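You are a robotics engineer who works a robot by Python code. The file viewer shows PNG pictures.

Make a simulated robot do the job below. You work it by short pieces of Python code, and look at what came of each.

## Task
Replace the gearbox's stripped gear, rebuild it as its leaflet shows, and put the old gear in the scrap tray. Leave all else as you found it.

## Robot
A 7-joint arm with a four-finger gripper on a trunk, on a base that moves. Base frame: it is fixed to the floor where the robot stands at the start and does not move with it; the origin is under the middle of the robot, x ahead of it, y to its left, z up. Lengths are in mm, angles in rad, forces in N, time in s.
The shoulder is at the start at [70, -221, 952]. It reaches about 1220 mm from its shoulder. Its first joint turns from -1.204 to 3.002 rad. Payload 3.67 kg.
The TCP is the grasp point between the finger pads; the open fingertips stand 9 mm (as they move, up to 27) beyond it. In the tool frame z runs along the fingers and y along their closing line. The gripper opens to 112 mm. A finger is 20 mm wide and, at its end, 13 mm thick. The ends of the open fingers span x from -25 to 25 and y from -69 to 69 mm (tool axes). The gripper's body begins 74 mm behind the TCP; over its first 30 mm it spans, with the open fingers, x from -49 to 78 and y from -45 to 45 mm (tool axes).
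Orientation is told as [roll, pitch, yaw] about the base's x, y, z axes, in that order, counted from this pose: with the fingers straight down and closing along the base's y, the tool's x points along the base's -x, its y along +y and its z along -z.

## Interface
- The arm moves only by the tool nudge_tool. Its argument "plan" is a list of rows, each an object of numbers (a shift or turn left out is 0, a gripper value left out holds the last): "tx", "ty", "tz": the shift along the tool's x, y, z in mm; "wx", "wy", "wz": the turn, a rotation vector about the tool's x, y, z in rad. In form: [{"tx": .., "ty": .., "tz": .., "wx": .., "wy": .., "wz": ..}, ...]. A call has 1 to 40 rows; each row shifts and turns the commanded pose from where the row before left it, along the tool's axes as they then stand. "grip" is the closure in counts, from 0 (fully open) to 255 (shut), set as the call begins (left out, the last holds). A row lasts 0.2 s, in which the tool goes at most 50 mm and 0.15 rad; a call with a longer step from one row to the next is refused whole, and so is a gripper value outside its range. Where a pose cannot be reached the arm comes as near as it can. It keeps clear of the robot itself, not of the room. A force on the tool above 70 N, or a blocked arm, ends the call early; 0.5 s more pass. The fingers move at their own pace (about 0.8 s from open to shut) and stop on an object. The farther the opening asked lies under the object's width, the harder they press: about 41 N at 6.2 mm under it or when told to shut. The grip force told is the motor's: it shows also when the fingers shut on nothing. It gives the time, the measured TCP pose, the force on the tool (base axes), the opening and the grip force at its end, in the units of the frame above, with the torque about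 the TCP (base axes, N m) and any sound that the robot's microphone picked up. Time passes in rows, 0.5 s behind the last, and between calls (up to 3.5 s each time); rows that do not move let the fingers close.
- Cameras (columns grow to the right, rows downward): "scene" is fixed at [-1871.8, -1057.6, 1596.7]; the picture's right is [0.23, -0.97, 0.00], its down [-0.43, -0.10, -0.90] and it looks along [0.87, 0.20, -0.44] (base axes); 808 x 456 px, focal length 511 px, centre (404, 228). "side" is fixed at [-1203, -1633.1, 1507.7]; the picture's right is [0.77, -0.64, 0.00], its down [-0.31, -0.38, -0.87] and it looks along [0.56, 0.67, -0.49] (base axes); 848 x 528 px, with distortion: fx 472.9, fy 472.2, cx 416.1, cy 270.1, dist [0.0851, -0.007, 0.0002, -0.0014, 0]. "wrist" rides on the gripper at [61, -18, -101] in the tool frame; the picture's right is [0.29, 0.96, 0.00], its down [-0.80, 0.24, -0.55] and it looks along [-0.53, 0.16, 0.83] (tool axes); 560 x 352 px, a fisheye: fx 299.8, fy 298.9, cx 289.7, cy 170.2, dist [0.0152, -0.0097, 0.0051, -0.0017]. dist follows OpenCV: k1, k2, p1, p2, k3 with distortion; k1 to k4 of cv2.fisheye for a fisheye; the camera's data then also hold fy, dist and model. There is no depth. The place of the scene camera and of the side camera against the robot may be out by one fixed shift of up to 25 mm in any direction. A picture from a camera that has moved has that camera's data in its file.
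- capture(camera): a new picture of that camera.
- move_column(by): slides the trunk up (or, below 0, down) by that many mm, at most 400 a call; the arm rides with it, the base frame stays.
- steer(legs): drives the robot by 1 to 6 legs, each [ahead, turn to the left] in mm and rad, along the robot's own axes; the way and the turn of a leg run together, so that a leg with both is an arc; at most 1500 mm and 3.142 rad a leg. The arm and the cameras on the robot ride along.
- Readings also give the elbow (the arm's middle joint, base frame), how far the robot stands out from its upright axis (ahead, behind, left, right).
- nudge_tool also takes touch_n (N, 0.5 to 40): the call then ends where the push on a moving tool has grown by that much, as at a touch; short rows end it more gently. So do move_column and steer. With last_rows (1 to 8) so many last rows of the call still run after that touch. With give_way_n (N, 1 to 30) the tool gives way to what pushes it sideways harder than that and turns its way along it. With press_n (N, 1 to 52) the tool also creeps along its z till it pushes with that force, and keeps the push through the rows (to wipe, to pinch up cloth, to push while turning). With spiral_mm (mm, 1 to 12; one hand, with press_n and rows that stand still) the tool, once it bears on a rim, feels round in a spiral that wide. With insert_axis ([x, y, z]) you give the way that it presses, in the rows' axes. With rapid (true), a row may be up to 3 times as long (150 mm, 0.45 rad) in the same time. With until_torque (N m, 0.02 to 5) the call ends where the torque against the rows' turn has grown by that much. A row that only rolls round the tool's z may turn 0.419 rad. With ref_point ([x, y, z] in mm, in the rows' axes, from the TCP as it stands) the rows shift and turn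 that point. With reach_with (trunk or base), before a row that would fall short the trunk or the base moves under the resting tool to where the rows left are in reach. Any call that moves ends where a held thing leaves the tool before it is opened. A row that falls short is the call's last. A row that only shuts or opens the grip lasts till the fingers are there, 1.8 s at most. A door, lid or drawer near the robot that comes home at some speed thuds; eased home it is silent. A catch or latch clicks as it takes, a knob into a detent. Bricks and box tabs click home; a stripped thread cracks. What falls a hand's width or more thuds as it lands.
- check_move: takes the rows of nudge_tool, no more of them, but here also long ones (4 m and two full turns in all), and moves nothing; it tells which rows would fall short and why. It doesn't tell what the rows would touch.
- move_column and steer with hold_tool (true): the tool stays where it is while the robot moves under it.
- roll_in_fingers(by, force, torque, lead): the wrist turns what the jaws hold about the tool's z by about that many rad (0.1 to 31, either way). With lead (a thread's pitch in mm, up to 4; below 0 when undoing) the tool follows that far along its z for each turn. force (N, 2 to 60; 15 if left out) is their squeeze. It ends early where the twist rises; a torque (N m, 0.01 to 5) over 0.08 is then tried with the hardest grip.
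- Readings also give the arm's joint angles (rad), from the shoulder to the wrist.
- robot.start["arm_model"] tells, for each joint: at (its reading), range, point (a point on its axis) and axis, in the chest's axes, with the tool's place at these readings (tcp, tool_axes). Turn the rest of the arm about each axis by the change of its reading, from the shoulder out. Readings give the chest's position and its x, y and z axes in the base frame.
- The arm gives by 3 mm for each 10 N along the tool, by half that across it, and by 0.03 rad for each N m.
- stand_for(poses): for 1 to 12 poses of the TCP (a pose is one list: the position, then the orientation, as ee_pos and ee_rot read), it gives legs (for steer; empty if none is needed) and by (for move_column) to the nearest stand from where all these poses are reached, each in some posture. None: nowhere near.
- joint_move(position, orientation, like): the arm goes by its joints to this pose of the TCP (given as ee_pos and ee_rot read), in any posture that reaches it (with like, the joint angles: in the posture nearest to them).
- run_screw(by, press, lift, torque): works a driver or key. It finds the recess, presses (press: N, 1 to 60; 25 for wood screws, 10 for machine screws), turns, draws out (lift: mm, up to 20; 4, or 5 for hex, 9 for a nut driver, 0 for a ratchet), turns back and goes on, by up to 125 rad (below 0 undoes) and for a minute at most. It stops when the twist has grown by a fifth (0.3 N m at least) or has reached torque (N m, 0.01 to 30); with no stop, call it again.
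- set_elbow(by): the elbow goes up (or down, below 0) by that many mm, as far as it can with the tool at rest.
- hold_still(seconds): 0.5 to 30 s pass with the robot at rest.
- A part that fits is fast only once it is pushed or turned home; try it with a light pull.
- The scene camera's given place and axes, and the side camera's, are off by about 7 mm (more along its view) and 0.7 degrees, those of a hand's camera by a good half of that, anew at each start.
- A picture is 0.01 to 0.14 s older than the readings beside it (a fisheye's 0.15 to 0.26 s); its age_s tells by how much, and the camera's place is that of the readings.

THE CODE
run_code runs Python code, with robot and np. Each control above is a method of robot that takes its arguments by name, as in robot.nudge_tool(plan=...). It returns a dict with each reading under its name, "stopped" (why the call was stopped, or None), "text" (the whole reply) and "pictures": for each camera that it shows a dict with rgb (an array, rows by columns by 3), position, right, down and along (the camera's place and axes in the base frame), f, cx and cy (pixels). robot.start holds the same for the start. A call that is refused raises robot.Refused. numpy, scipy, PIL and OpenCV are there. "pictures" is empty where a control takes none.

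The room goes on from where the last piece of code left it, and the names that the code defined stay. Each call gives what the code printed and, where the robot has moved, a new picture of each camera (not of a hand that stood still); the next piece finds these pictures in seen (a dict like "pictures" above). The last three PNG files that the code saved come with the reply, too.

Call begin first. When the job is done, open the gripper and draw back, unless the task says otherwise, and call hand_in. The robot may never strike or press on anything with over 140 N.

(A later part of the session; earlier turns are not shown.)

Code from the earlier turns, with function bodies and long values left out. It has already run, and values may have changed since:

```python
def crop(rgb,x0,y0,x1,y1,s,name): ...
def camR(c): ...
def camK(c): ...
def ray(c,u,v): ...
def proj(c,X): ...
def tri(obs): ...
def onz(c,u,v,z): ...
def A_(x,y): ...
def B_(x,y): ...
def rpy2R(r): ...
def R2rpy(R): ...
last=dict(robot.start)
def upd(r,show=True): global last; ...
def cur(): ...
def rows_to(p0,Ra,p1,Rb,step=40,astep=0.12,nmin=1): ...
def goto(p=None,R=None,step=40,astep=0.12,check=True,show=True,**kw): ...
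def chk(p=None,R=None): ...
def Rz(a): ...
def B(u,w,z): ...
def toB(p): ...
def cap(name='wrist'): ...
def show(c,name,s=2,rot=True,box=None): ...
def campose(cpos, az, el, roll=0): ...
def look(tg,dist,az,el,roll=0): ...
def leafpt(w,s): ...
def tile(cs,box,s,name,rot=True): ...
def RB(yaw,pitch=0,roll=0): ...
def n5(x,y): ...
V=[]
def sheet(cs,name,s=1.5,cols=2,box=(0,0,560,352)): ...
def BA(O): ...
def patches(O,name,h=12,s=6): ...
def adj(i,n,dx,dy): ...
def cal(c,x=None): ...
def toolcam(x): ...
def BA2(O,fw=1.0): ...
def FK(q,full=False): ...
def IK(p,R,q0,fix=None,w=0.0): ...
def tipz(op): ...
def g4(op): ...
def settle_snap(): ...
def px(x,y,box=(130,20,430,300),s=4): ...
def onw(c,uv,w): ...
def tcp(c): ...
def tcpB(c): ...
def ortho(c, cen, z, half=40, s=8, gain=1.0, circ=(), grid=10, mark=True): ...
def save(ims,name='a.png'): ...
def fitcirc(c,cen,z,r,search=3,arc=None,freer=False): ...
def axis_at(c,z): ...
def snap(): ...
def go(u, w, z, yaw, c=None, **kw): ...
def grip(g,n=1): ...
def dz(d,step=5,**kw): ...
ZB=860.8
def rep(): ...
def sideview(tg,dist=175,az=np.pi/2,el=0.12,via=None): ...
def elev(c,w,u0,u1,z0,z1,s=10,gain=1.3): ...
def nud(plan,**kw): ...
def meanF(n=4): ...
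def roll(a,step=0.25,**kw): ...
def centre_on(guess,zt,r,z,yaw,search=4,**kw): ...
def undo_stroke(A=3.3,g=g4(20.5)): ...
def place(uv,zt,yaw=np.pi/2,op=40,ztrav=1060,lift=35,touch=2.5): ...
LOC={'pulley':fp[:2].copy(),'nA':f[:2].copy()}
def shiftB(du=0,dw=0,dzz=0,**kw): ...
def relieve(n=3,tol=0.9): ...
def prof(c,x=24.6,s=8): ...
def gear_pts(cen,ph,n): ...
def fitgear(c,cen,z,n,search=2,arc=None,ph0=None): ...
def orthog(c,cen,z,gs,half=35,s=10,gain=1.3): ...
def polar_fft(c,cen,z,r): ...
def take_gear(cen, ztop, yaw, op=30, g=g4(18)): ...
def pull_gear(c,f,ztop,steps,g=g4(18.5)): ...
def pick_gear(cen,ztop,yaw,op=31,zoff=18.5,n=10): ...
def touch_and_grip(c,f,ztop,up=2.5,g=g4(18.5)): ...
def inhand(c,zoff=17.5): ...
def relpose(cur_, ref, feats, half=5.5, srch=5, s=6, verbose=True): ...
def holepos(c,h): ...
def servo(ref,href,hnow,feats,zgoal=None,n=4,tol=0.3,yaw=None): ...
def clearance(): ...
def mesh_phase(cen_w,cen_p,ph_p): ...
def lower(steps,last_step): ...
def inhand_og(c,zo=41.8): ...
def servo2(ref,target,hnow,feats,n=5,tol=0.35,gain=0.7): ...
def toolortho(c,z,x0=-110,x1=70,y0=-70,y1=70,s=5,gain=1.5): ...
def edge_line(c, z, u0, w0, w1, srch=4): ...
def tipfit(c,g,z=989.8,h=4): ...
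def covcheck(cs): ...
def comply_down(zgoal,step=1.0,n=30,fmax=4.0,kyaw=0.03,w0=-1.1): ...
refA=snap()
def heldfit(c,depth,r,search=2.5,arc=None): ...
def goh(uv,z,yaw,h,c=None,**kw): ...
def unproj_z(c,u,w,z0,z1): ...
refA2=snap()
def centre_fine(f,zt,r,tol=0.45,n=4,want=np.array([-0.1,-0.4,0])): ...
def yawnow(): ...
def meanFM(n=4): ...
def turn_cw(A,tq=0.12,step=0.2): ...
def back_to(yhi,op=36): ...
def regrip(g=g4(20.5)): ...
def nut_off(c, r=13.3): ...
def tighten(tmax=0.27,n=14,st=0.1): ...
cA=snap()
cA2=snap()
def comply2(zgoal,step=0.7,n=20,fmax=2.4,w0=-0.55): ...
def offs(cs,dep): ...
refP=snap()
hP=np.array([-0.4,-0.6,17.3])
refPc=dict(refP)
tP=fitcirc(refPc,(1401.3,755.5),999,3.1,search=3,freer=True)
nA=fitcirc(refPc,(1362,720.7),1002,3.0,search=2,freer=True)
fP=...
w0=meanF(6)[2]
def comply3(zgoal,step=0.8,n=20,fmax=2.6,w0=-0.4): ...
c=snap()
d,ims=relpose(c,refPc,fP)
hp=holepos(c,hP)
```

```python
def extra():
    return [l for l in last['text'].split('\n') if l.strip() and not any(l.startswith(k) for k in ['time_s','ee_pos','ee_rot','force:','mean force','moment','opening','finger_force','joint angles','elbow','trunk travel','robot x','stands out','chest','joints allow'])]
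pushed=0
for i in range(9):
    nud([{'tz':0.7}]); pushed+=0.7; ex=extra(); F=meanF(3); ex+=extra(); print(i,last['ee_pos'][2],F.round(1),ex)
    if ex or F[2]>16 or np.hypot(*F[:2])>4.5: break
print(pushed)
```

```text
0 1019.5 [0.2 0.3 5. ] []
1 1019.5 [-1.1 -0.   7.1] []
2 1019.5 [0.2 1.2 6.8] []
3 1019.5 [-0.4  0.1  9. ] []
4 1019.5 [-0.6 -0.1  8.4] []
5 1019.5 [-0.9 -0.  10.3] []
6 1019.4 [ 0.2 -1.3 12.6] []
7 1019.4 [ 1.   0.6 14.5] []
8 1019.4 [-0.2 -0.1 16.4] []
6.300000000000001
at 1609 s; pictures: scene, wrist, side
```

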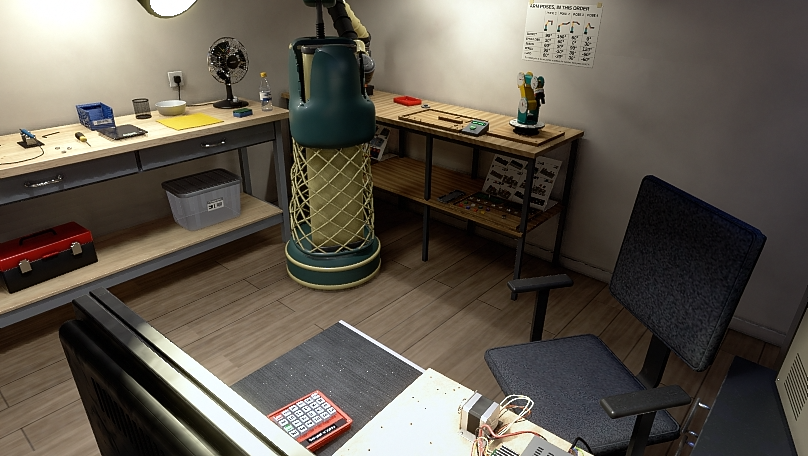

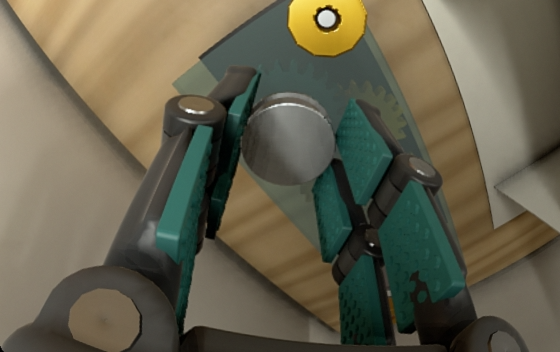

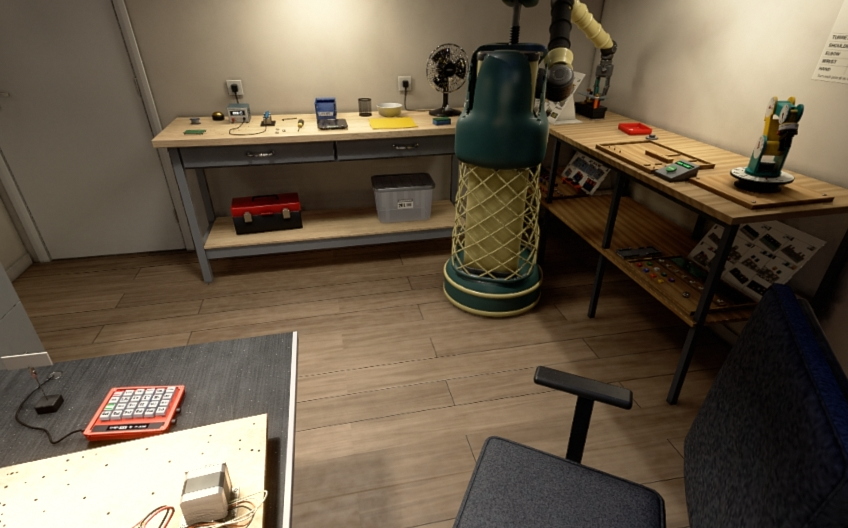

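```python
nud([{'tz':-1.0}]*6); print(extra(),meanF(3).round(1),last['ee_pos'][2])
up=0
for i in range(12):
    nud([{'tz':-0.6}]); up+=0.6; ex=extra(); F=meanF(4); ex+=extra(); print(round(up,1),last['ee_pos'][2],F.round(1),ex)
    if F[2]<-2.4 or ex: break
c=snap()
save([ortho(V[-2],(1382,740),976,42,10,1.4),ortho(c,(1382,740),976,42,10,1.4)],'a.png')
```

```text
[] [-0.4  0.   4.4] 1019.5
0.6 1019.5 [0.5 0.6 2.9] []
1.2 1019.4 [-0.5  0.6  0.9] []
1.8 1019.7 [ 0.5 -0.1  1.2] []
2.4 1019.6 [ 0.1  0.2 -0.8] []
3.0 1019.6 [-0.4  0.1 -0.8] []
3.6 1020.2 [ 0.3 -1.  -3.9] []
at 1620 s; pictures: scene, wrist, side, a.png
```

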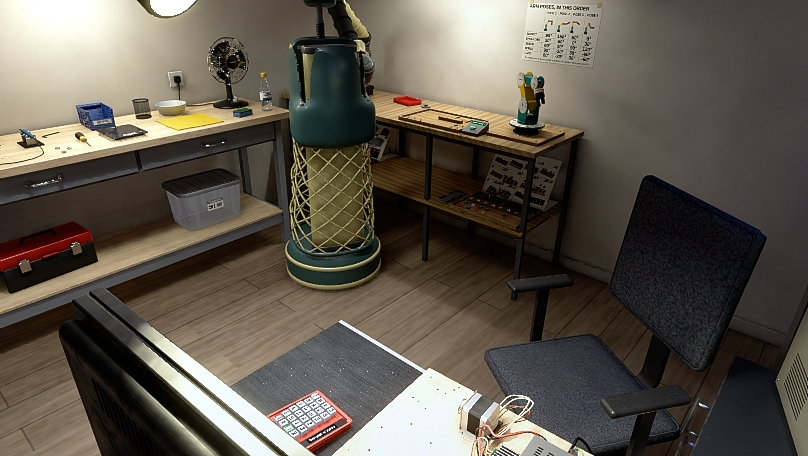

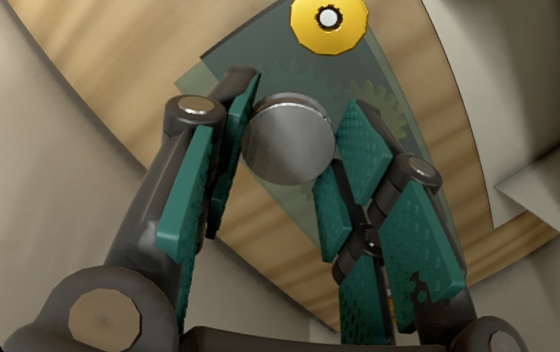

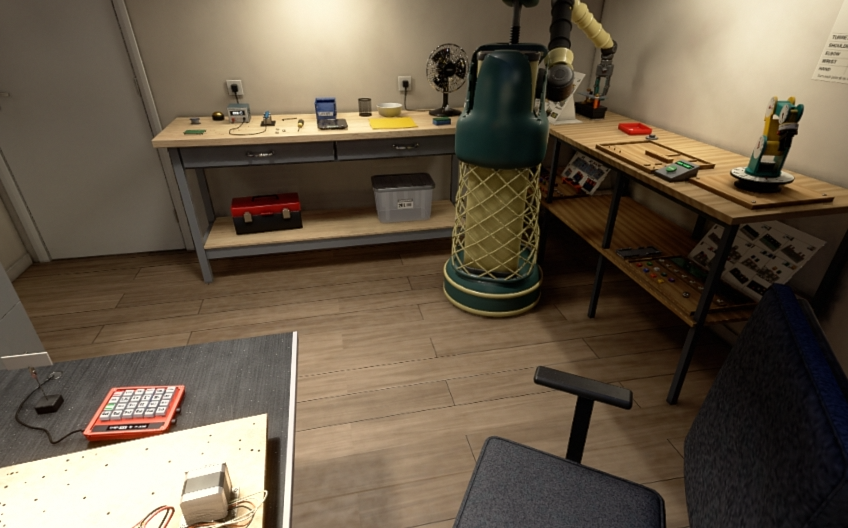

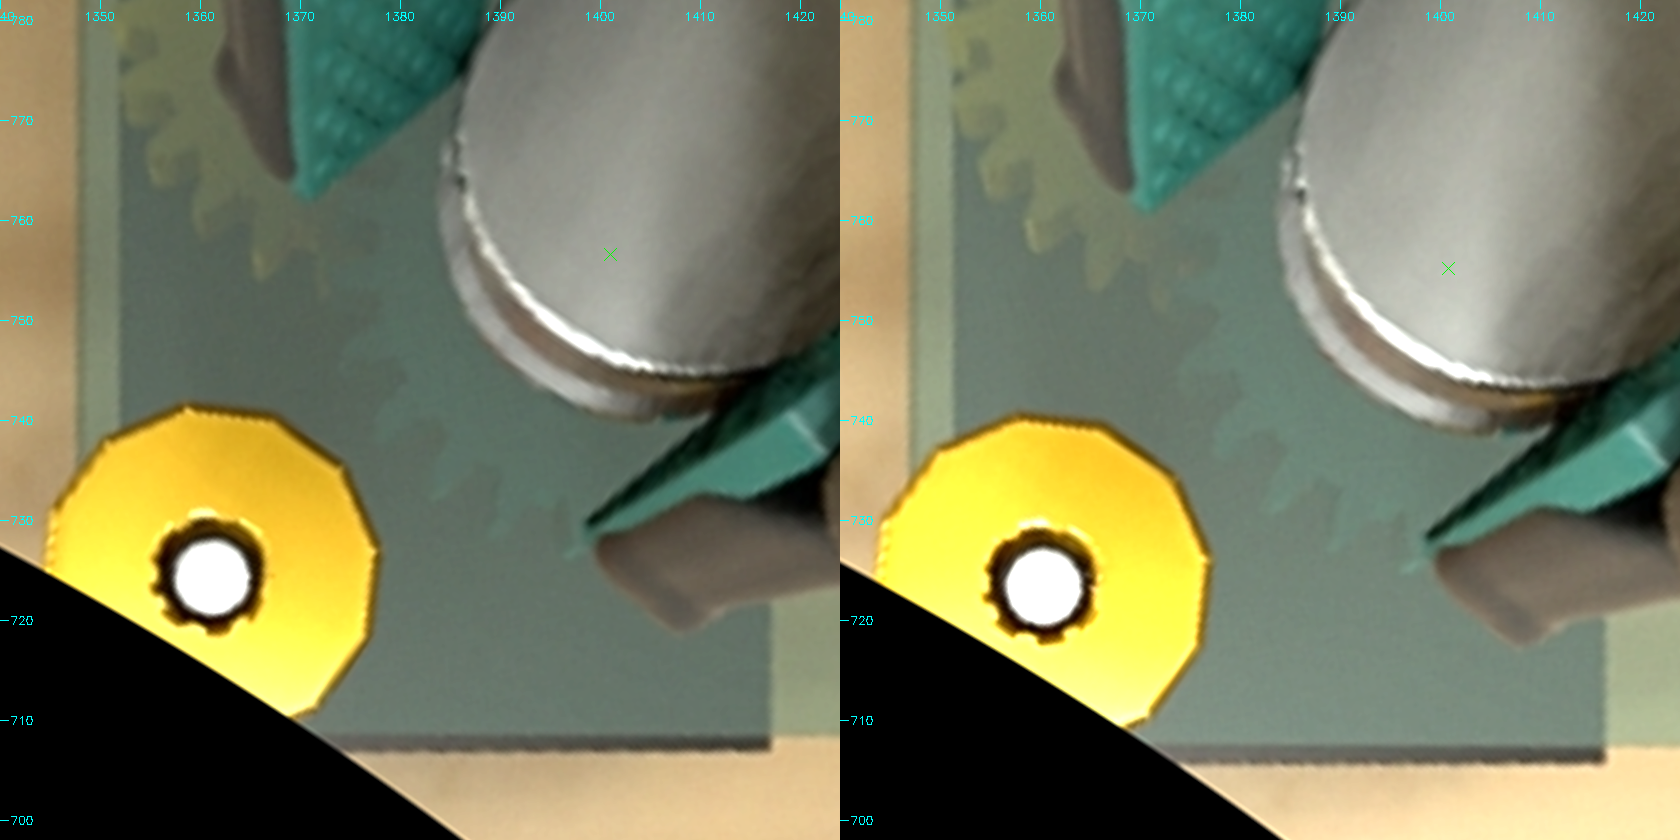

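```python
print(meanF().round(1),extra())
nud([{'tz':1.0}]*6); print(extra(),meanF(3).round(1),last['ee_pos'][2])
nud([{'tz':-1.0}]*3); print(extra(),meanF(3).round(1),last['ee_pos'][2])
nud([{}]*2,grip=g4(56)); cR=snap(); print(extra()); dz(20,6); cR2=snap(); dz(30,15)
go(1390,720,1070,np.pi/2,show=False)
cs=sideview([1387,732,990])
e1=elev(V[20],738,1335,1445,960,1020,8); e2=elev(cs,738,1335,1445,960,1020,8)
save([e1,e2],'a.png')
sheet([V[20],cs,V[22],cR],'b.png',1.7)
```

```text
[ 0.2  1.2 -4. ] []
[] [-0.3  0.5  6.4] 1019.1
[] [-0.3  0.3  0.8] 1020.8
[]
B [1401.2  756.1 1039.1] rpy [-0.001  0.     0.695] F [ 0.5  0.2 -0.4] M [ 0.02 -0.01 -0.01] op 56.2 ff 0.0 elb 1482 
B [1400.2  755.  1067.9] rpy [-0.001  0.     0.697] F [ 0.4 -0.   0.5] M [ 0.03 -0.05 -0.02] op 56.2 ff 0.0 elb 1498
at 1639 s; pictures: scene, wrist, side, a.png, b.png
```

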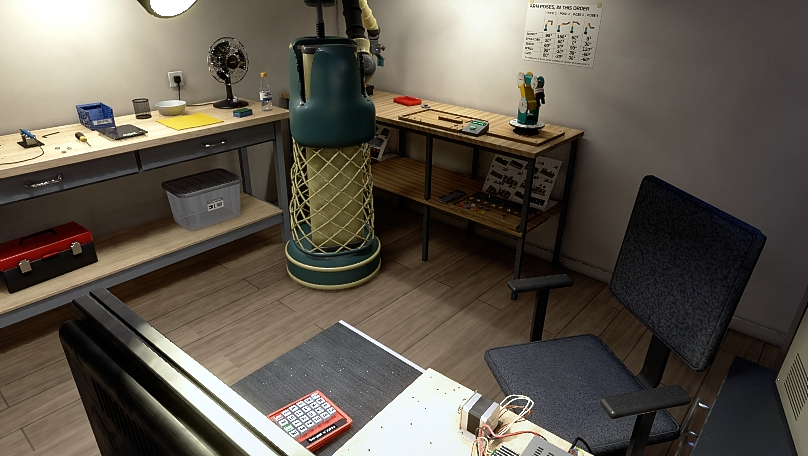

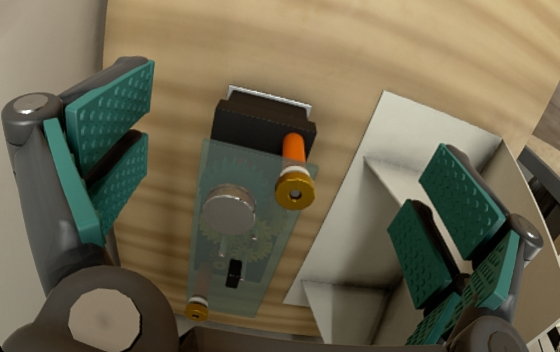

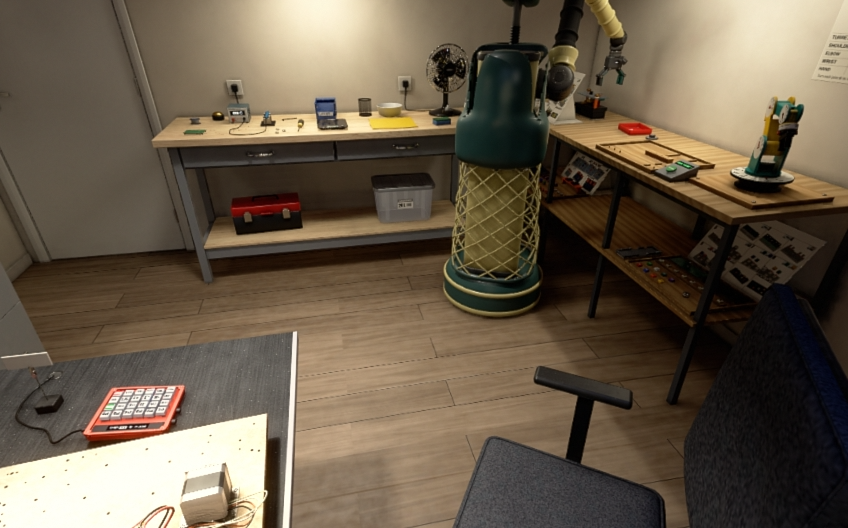

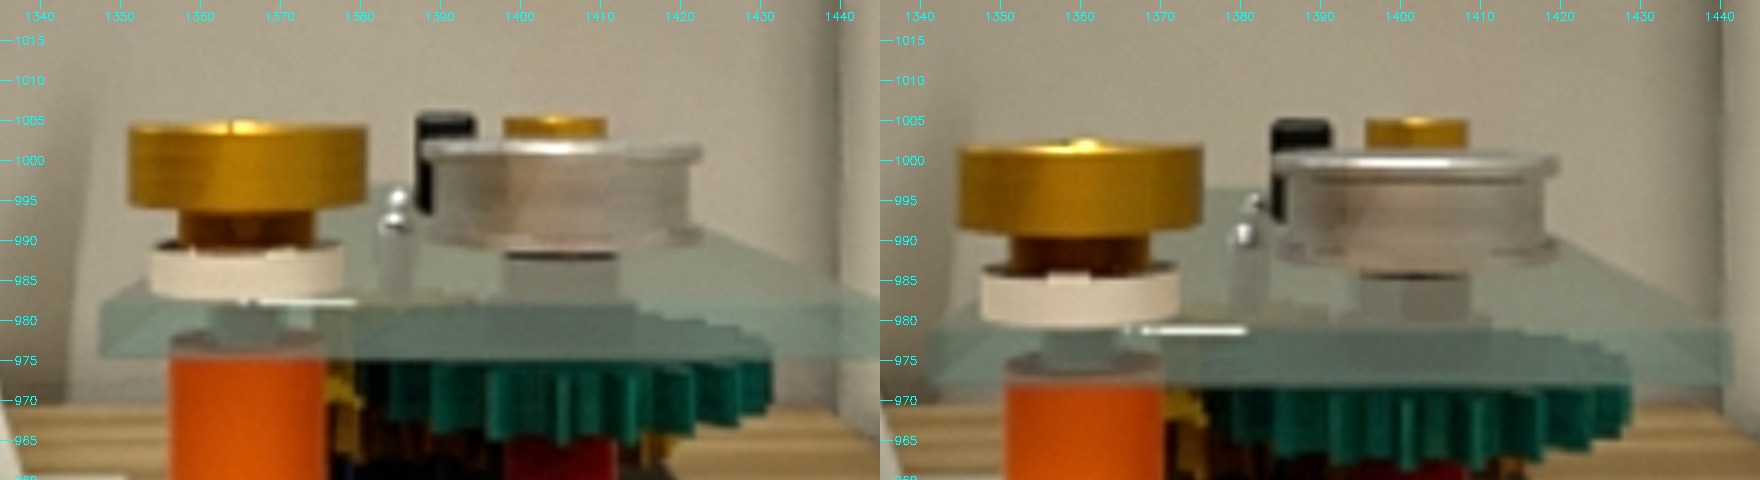

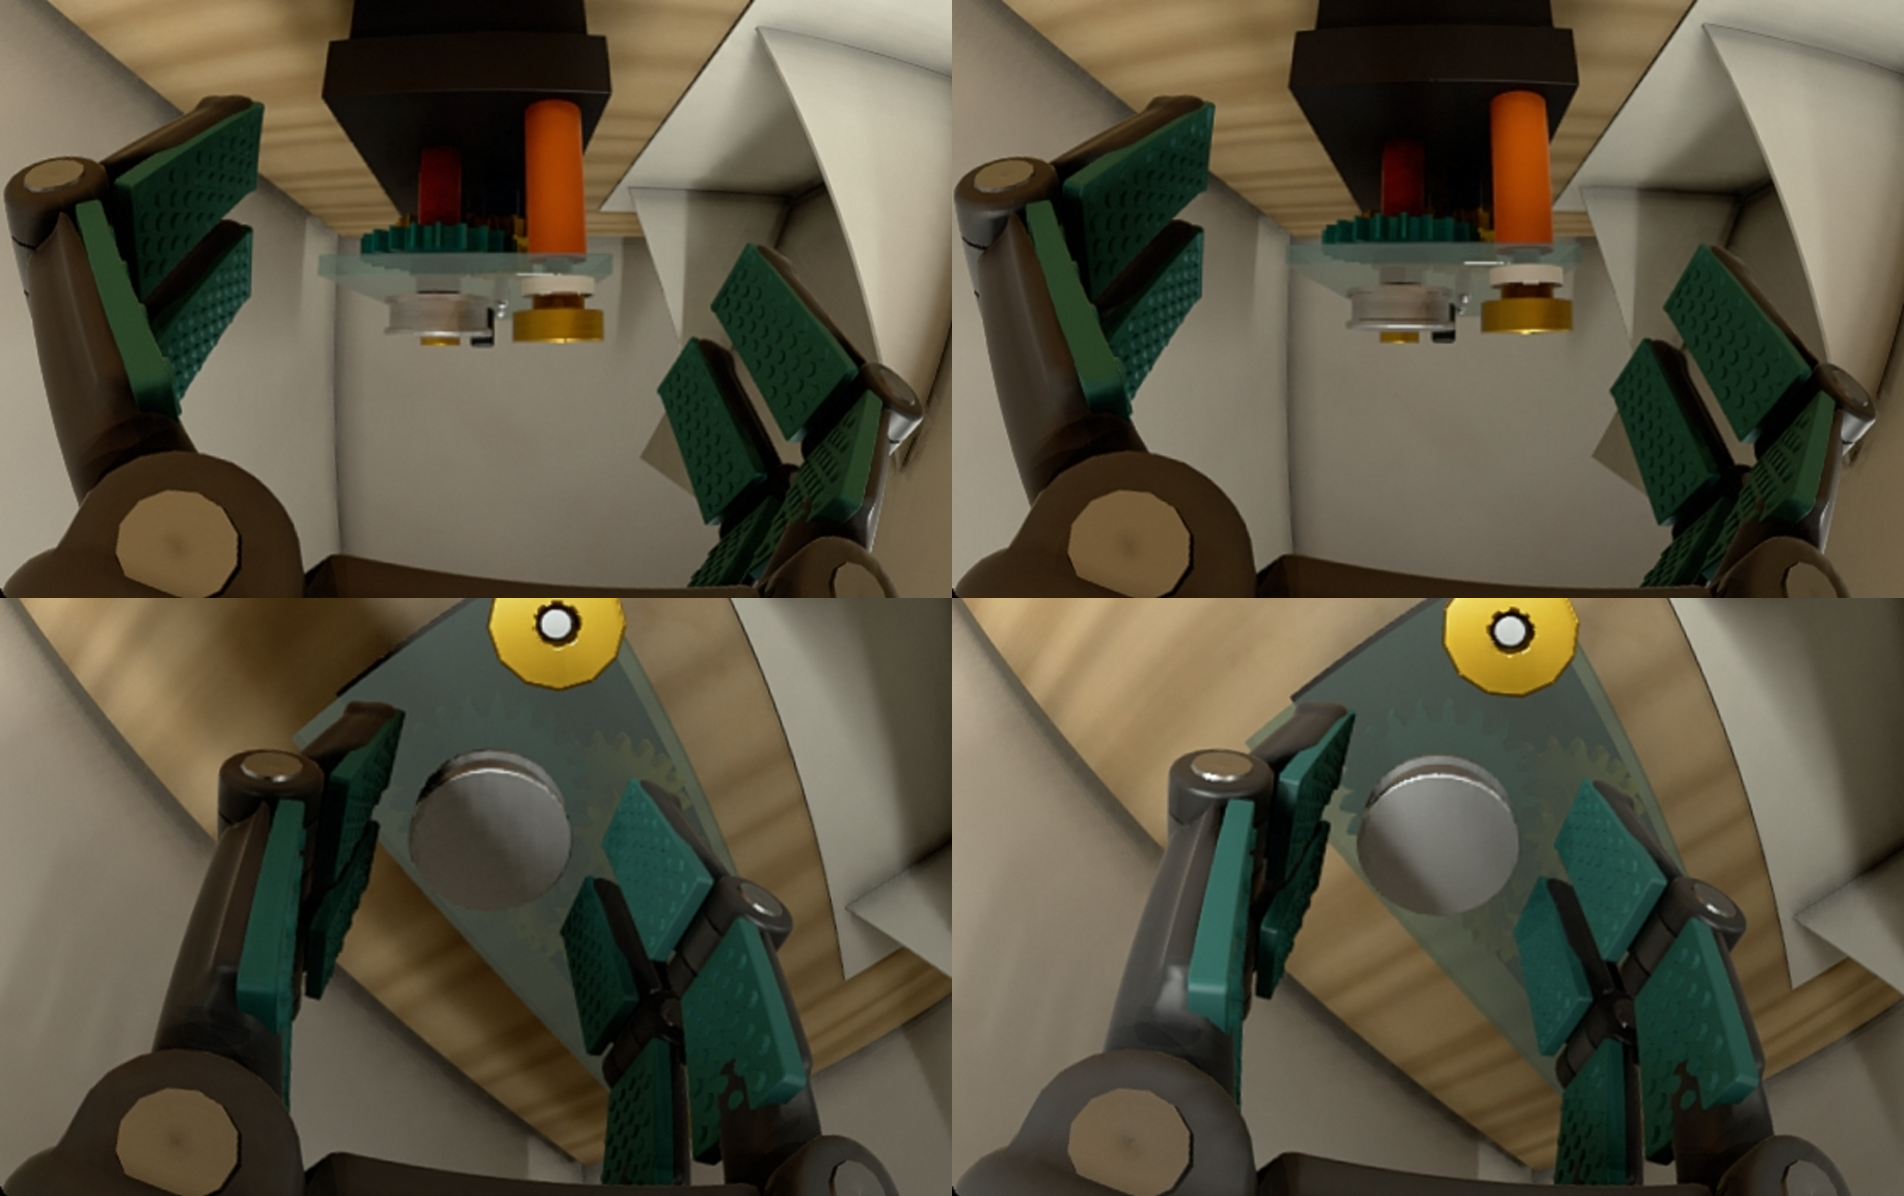

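```python
go(1416,400,1040,np.pi/2,show=False,grip=0); ct=snap()
go(1414,222.8,1000,0.4,show=False)
c,f,ims=pick_gear(LOC['old'][:2],ZB+20,0.4)
save(ims,'a.png'); save([ortho(ct,(1416,383),865,110,4,1.1,grid=20)],'b.png')
```

```text
fit [1412.769  222.556] 4.013566700618809 [1411.641  221.094  929.928]
B [1413.5  223.6  900.6] rpy [-0.002 -0.002  0.401] F [-0.2  0.3 -0.1] M [ 0.02 -0.01  0.  ] op 31.2 ff 0.1 elb 1535 
fit [1414.13   222.085] 3.9417339282526376 [1414.256  222.994  899.715] [1414.288  222.938  880.8  ]
at 1652 s; pictures: scene, wrist, side, a.png, b.png
```

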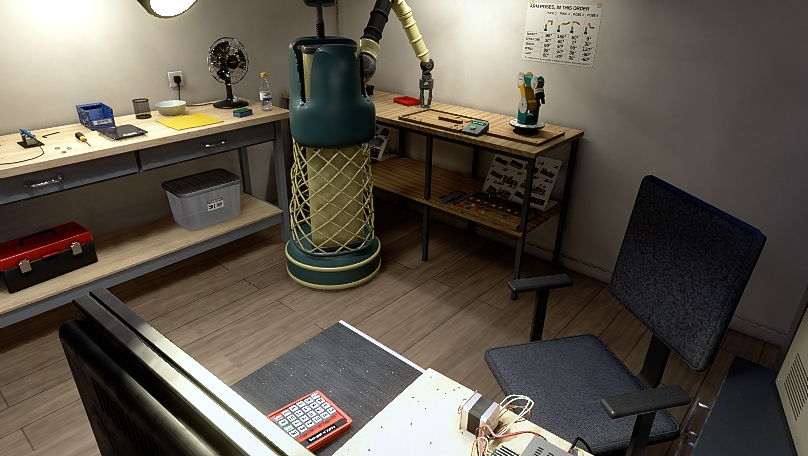

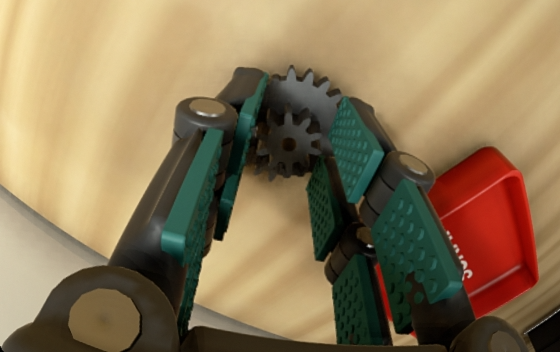

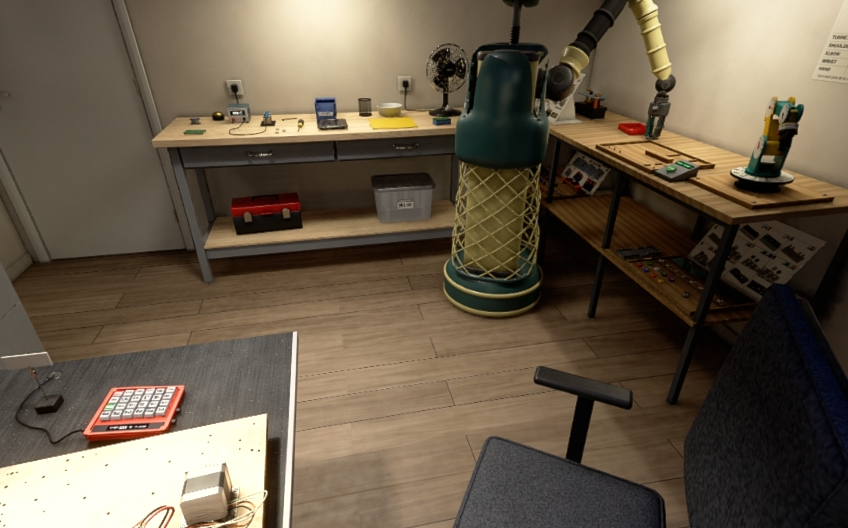

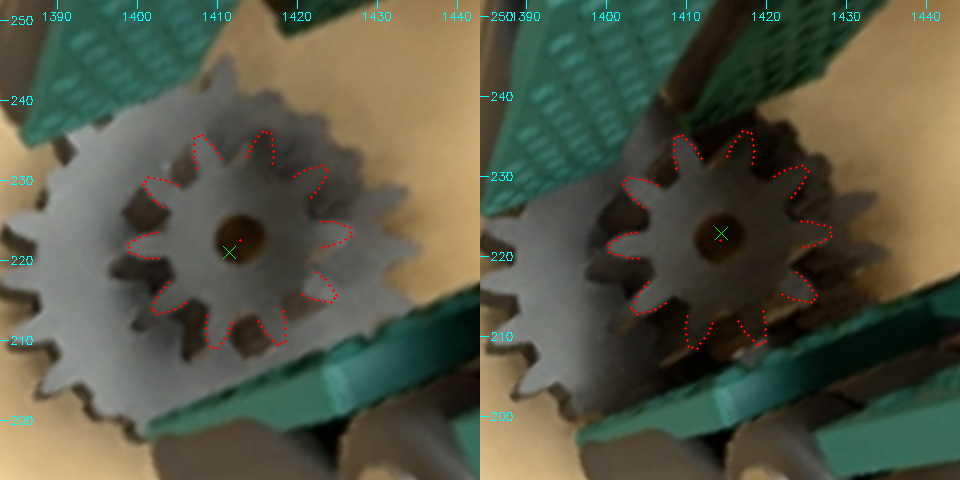

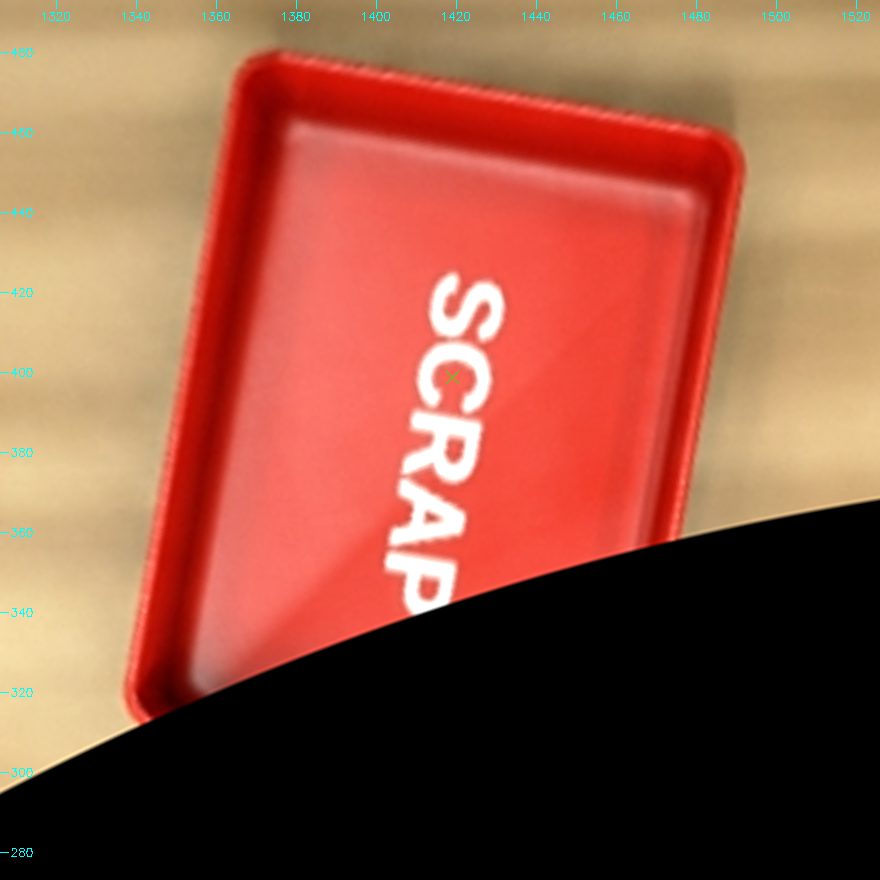

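```python
c=touch_and_grip(c,f,ZB+20); print(last['opening'],tcpB(c))
assert 19<last['opening']<28
go(1414,223,965,0.4,show=False)
go(1416,383,965,0.4,show=False)
go(1416,383,912,0.4,step=15,show=False,touch_n=4)
dz(-20,1.5,touch_n=2.5); c1=snap(); print('touch',tcpB(c1),extra())
assert tcpB(c1)[2]<905
nud([{}]*2,grip=g4(40)); dz(40,8); dz(60,20); c2=snap(); print(extra())
sheet([c,c1,c2],'a.png',1.6)
```

```text
B [1412.1  221.8  896.4] rpy [ 0.    -0.002  0.4  ] F [ 0.2 -0.4  0. ] M [-0.04  0.01 -0.04] op 31.2 ff 0.0 elb 1533 ['stopped in row 7: the force on the tool changed by as much as was asked']
touch [1412.167  223.433  894.92 ]
B [1413.8  223.2  898. ] rpy [-0.002 -0.002  0.4  ] F [0.4 0.1 0.3] M [-0.03  0.03  0.04] op 31.2 ff 0.0 elb 1534 
offset [1.02 0.23] 879.8298096085126 4.303637754939047
B [1413.6  221.7  899. ] rpy [-0.002 -0.002  0.4  ] F [-1.1  0.1  1.3] M [ 0.01 -0.    0.04] op 24.5 ff 32.3 elb 1535 ['mean force: [0.21, 0.16, 0.5]']
B [1414.2  222.5  902. ] rpy [ 0.    -0.002  0.4  ] F [ 1.2 -1.1 -0.4] M [ 0.02 -0.01  0.01] op 24.5 ff 31.6 elb 1532 
B [1416.1  221.7  938.3] rpy [0.    0.    0.403] F [ 0.1 -0.6 -0.4] M [-0.01  0.   -0.02] op 24.5 ff 32.1 elb 1552 
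24.5 [1414.331  221.709  937.582]
B [1414.   382.6  903.5] rpy [0.002 0.    0.401] F [-0.2 -0.6 -0.1] M [0.02 0.   0.01] op 24.5 ff 32.2 elb 1519 ['stopped in row 8: the force on the tool changed by as much as was asked']
touch [1413.475  383.164  901.74 ] []
B [1414.2  382.5  941.8] rpy [0.004 0.    0.401] F [ 0.5  0.4 -0.3] M [0.01 0.03 0.01] op 40.0 ff 0.0 elb 1538 
B [1414.6  380.7 1002.4] rpy [0.002 0.001 0.401] F [ 0.1  0.2 -0.7] M [ 0.03 -0.03 -0.03] op 40.0 ff 0.1 elb 1561 
[]
at 1675 s; pictures: scene, wrist, side, a.png
```

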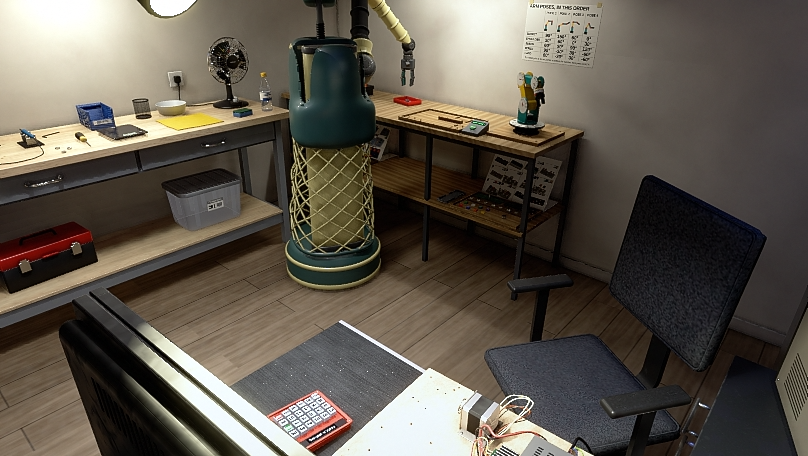

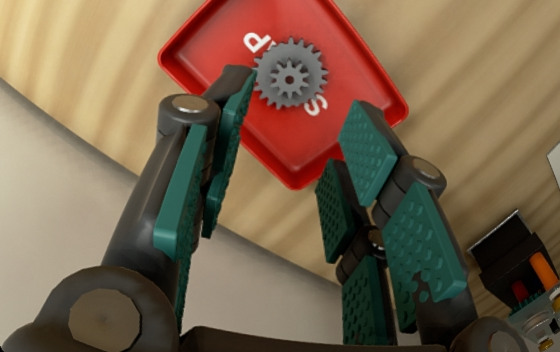

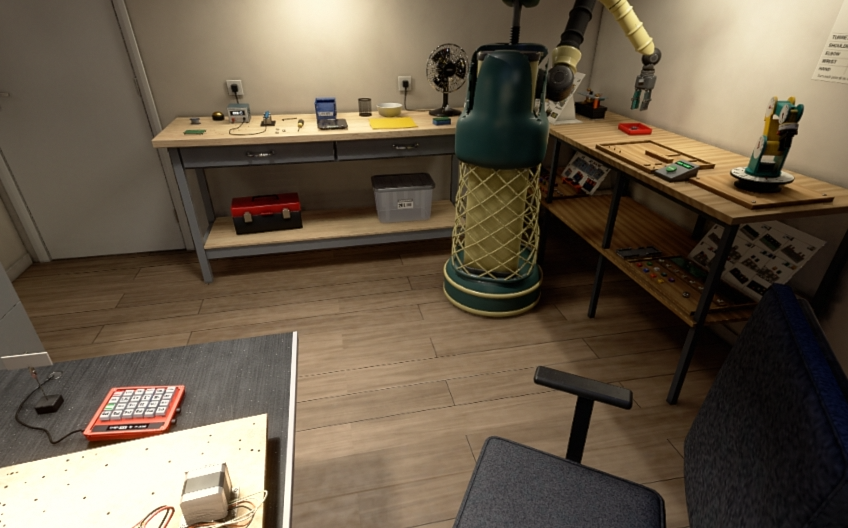

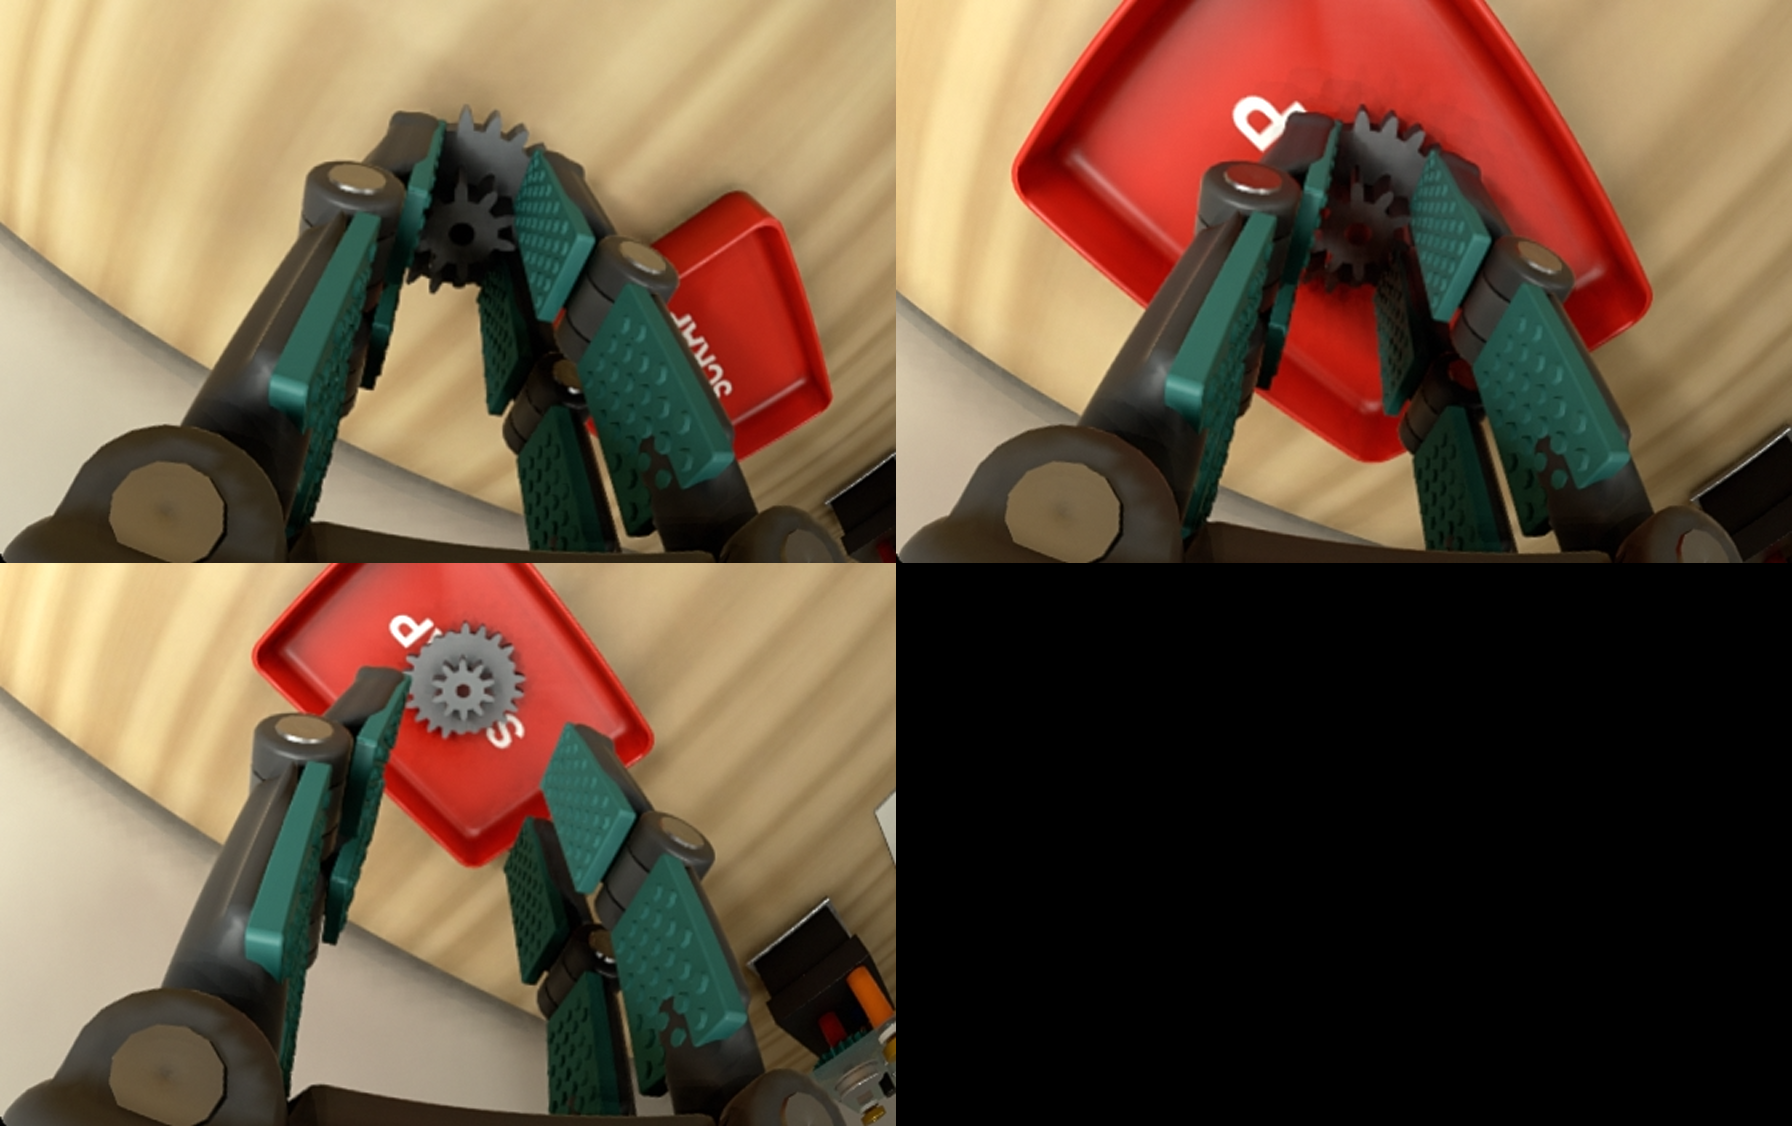

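```python
go(1400,560,1110,np.pi/2,show=False,grip=0)
go(1387.9,762.9,1111.8,np.pi/2,show=False); f0=snap()
go(1400,560,1120,np.pi/2,show=False)
go(1328.9,402.6,1120,0.6,show=False); f1=snap(); print(clearance())
go(1229.7,48.7,1098.8,-0.3,show=False); f2=snap()
sheet([V[0],f0,V[10],f1,V[11],f2],'a.png',1.7)
save([ortho(V[0],(1390,820),986,125,3.8,1.4,grid=20),ortho(f0,(1390,820),986,125,3.8,1.4,grid=20)],'b.png')
```

```text
275
at 1690 s; pictures: scene, wrist, side, a.png, b.png
```

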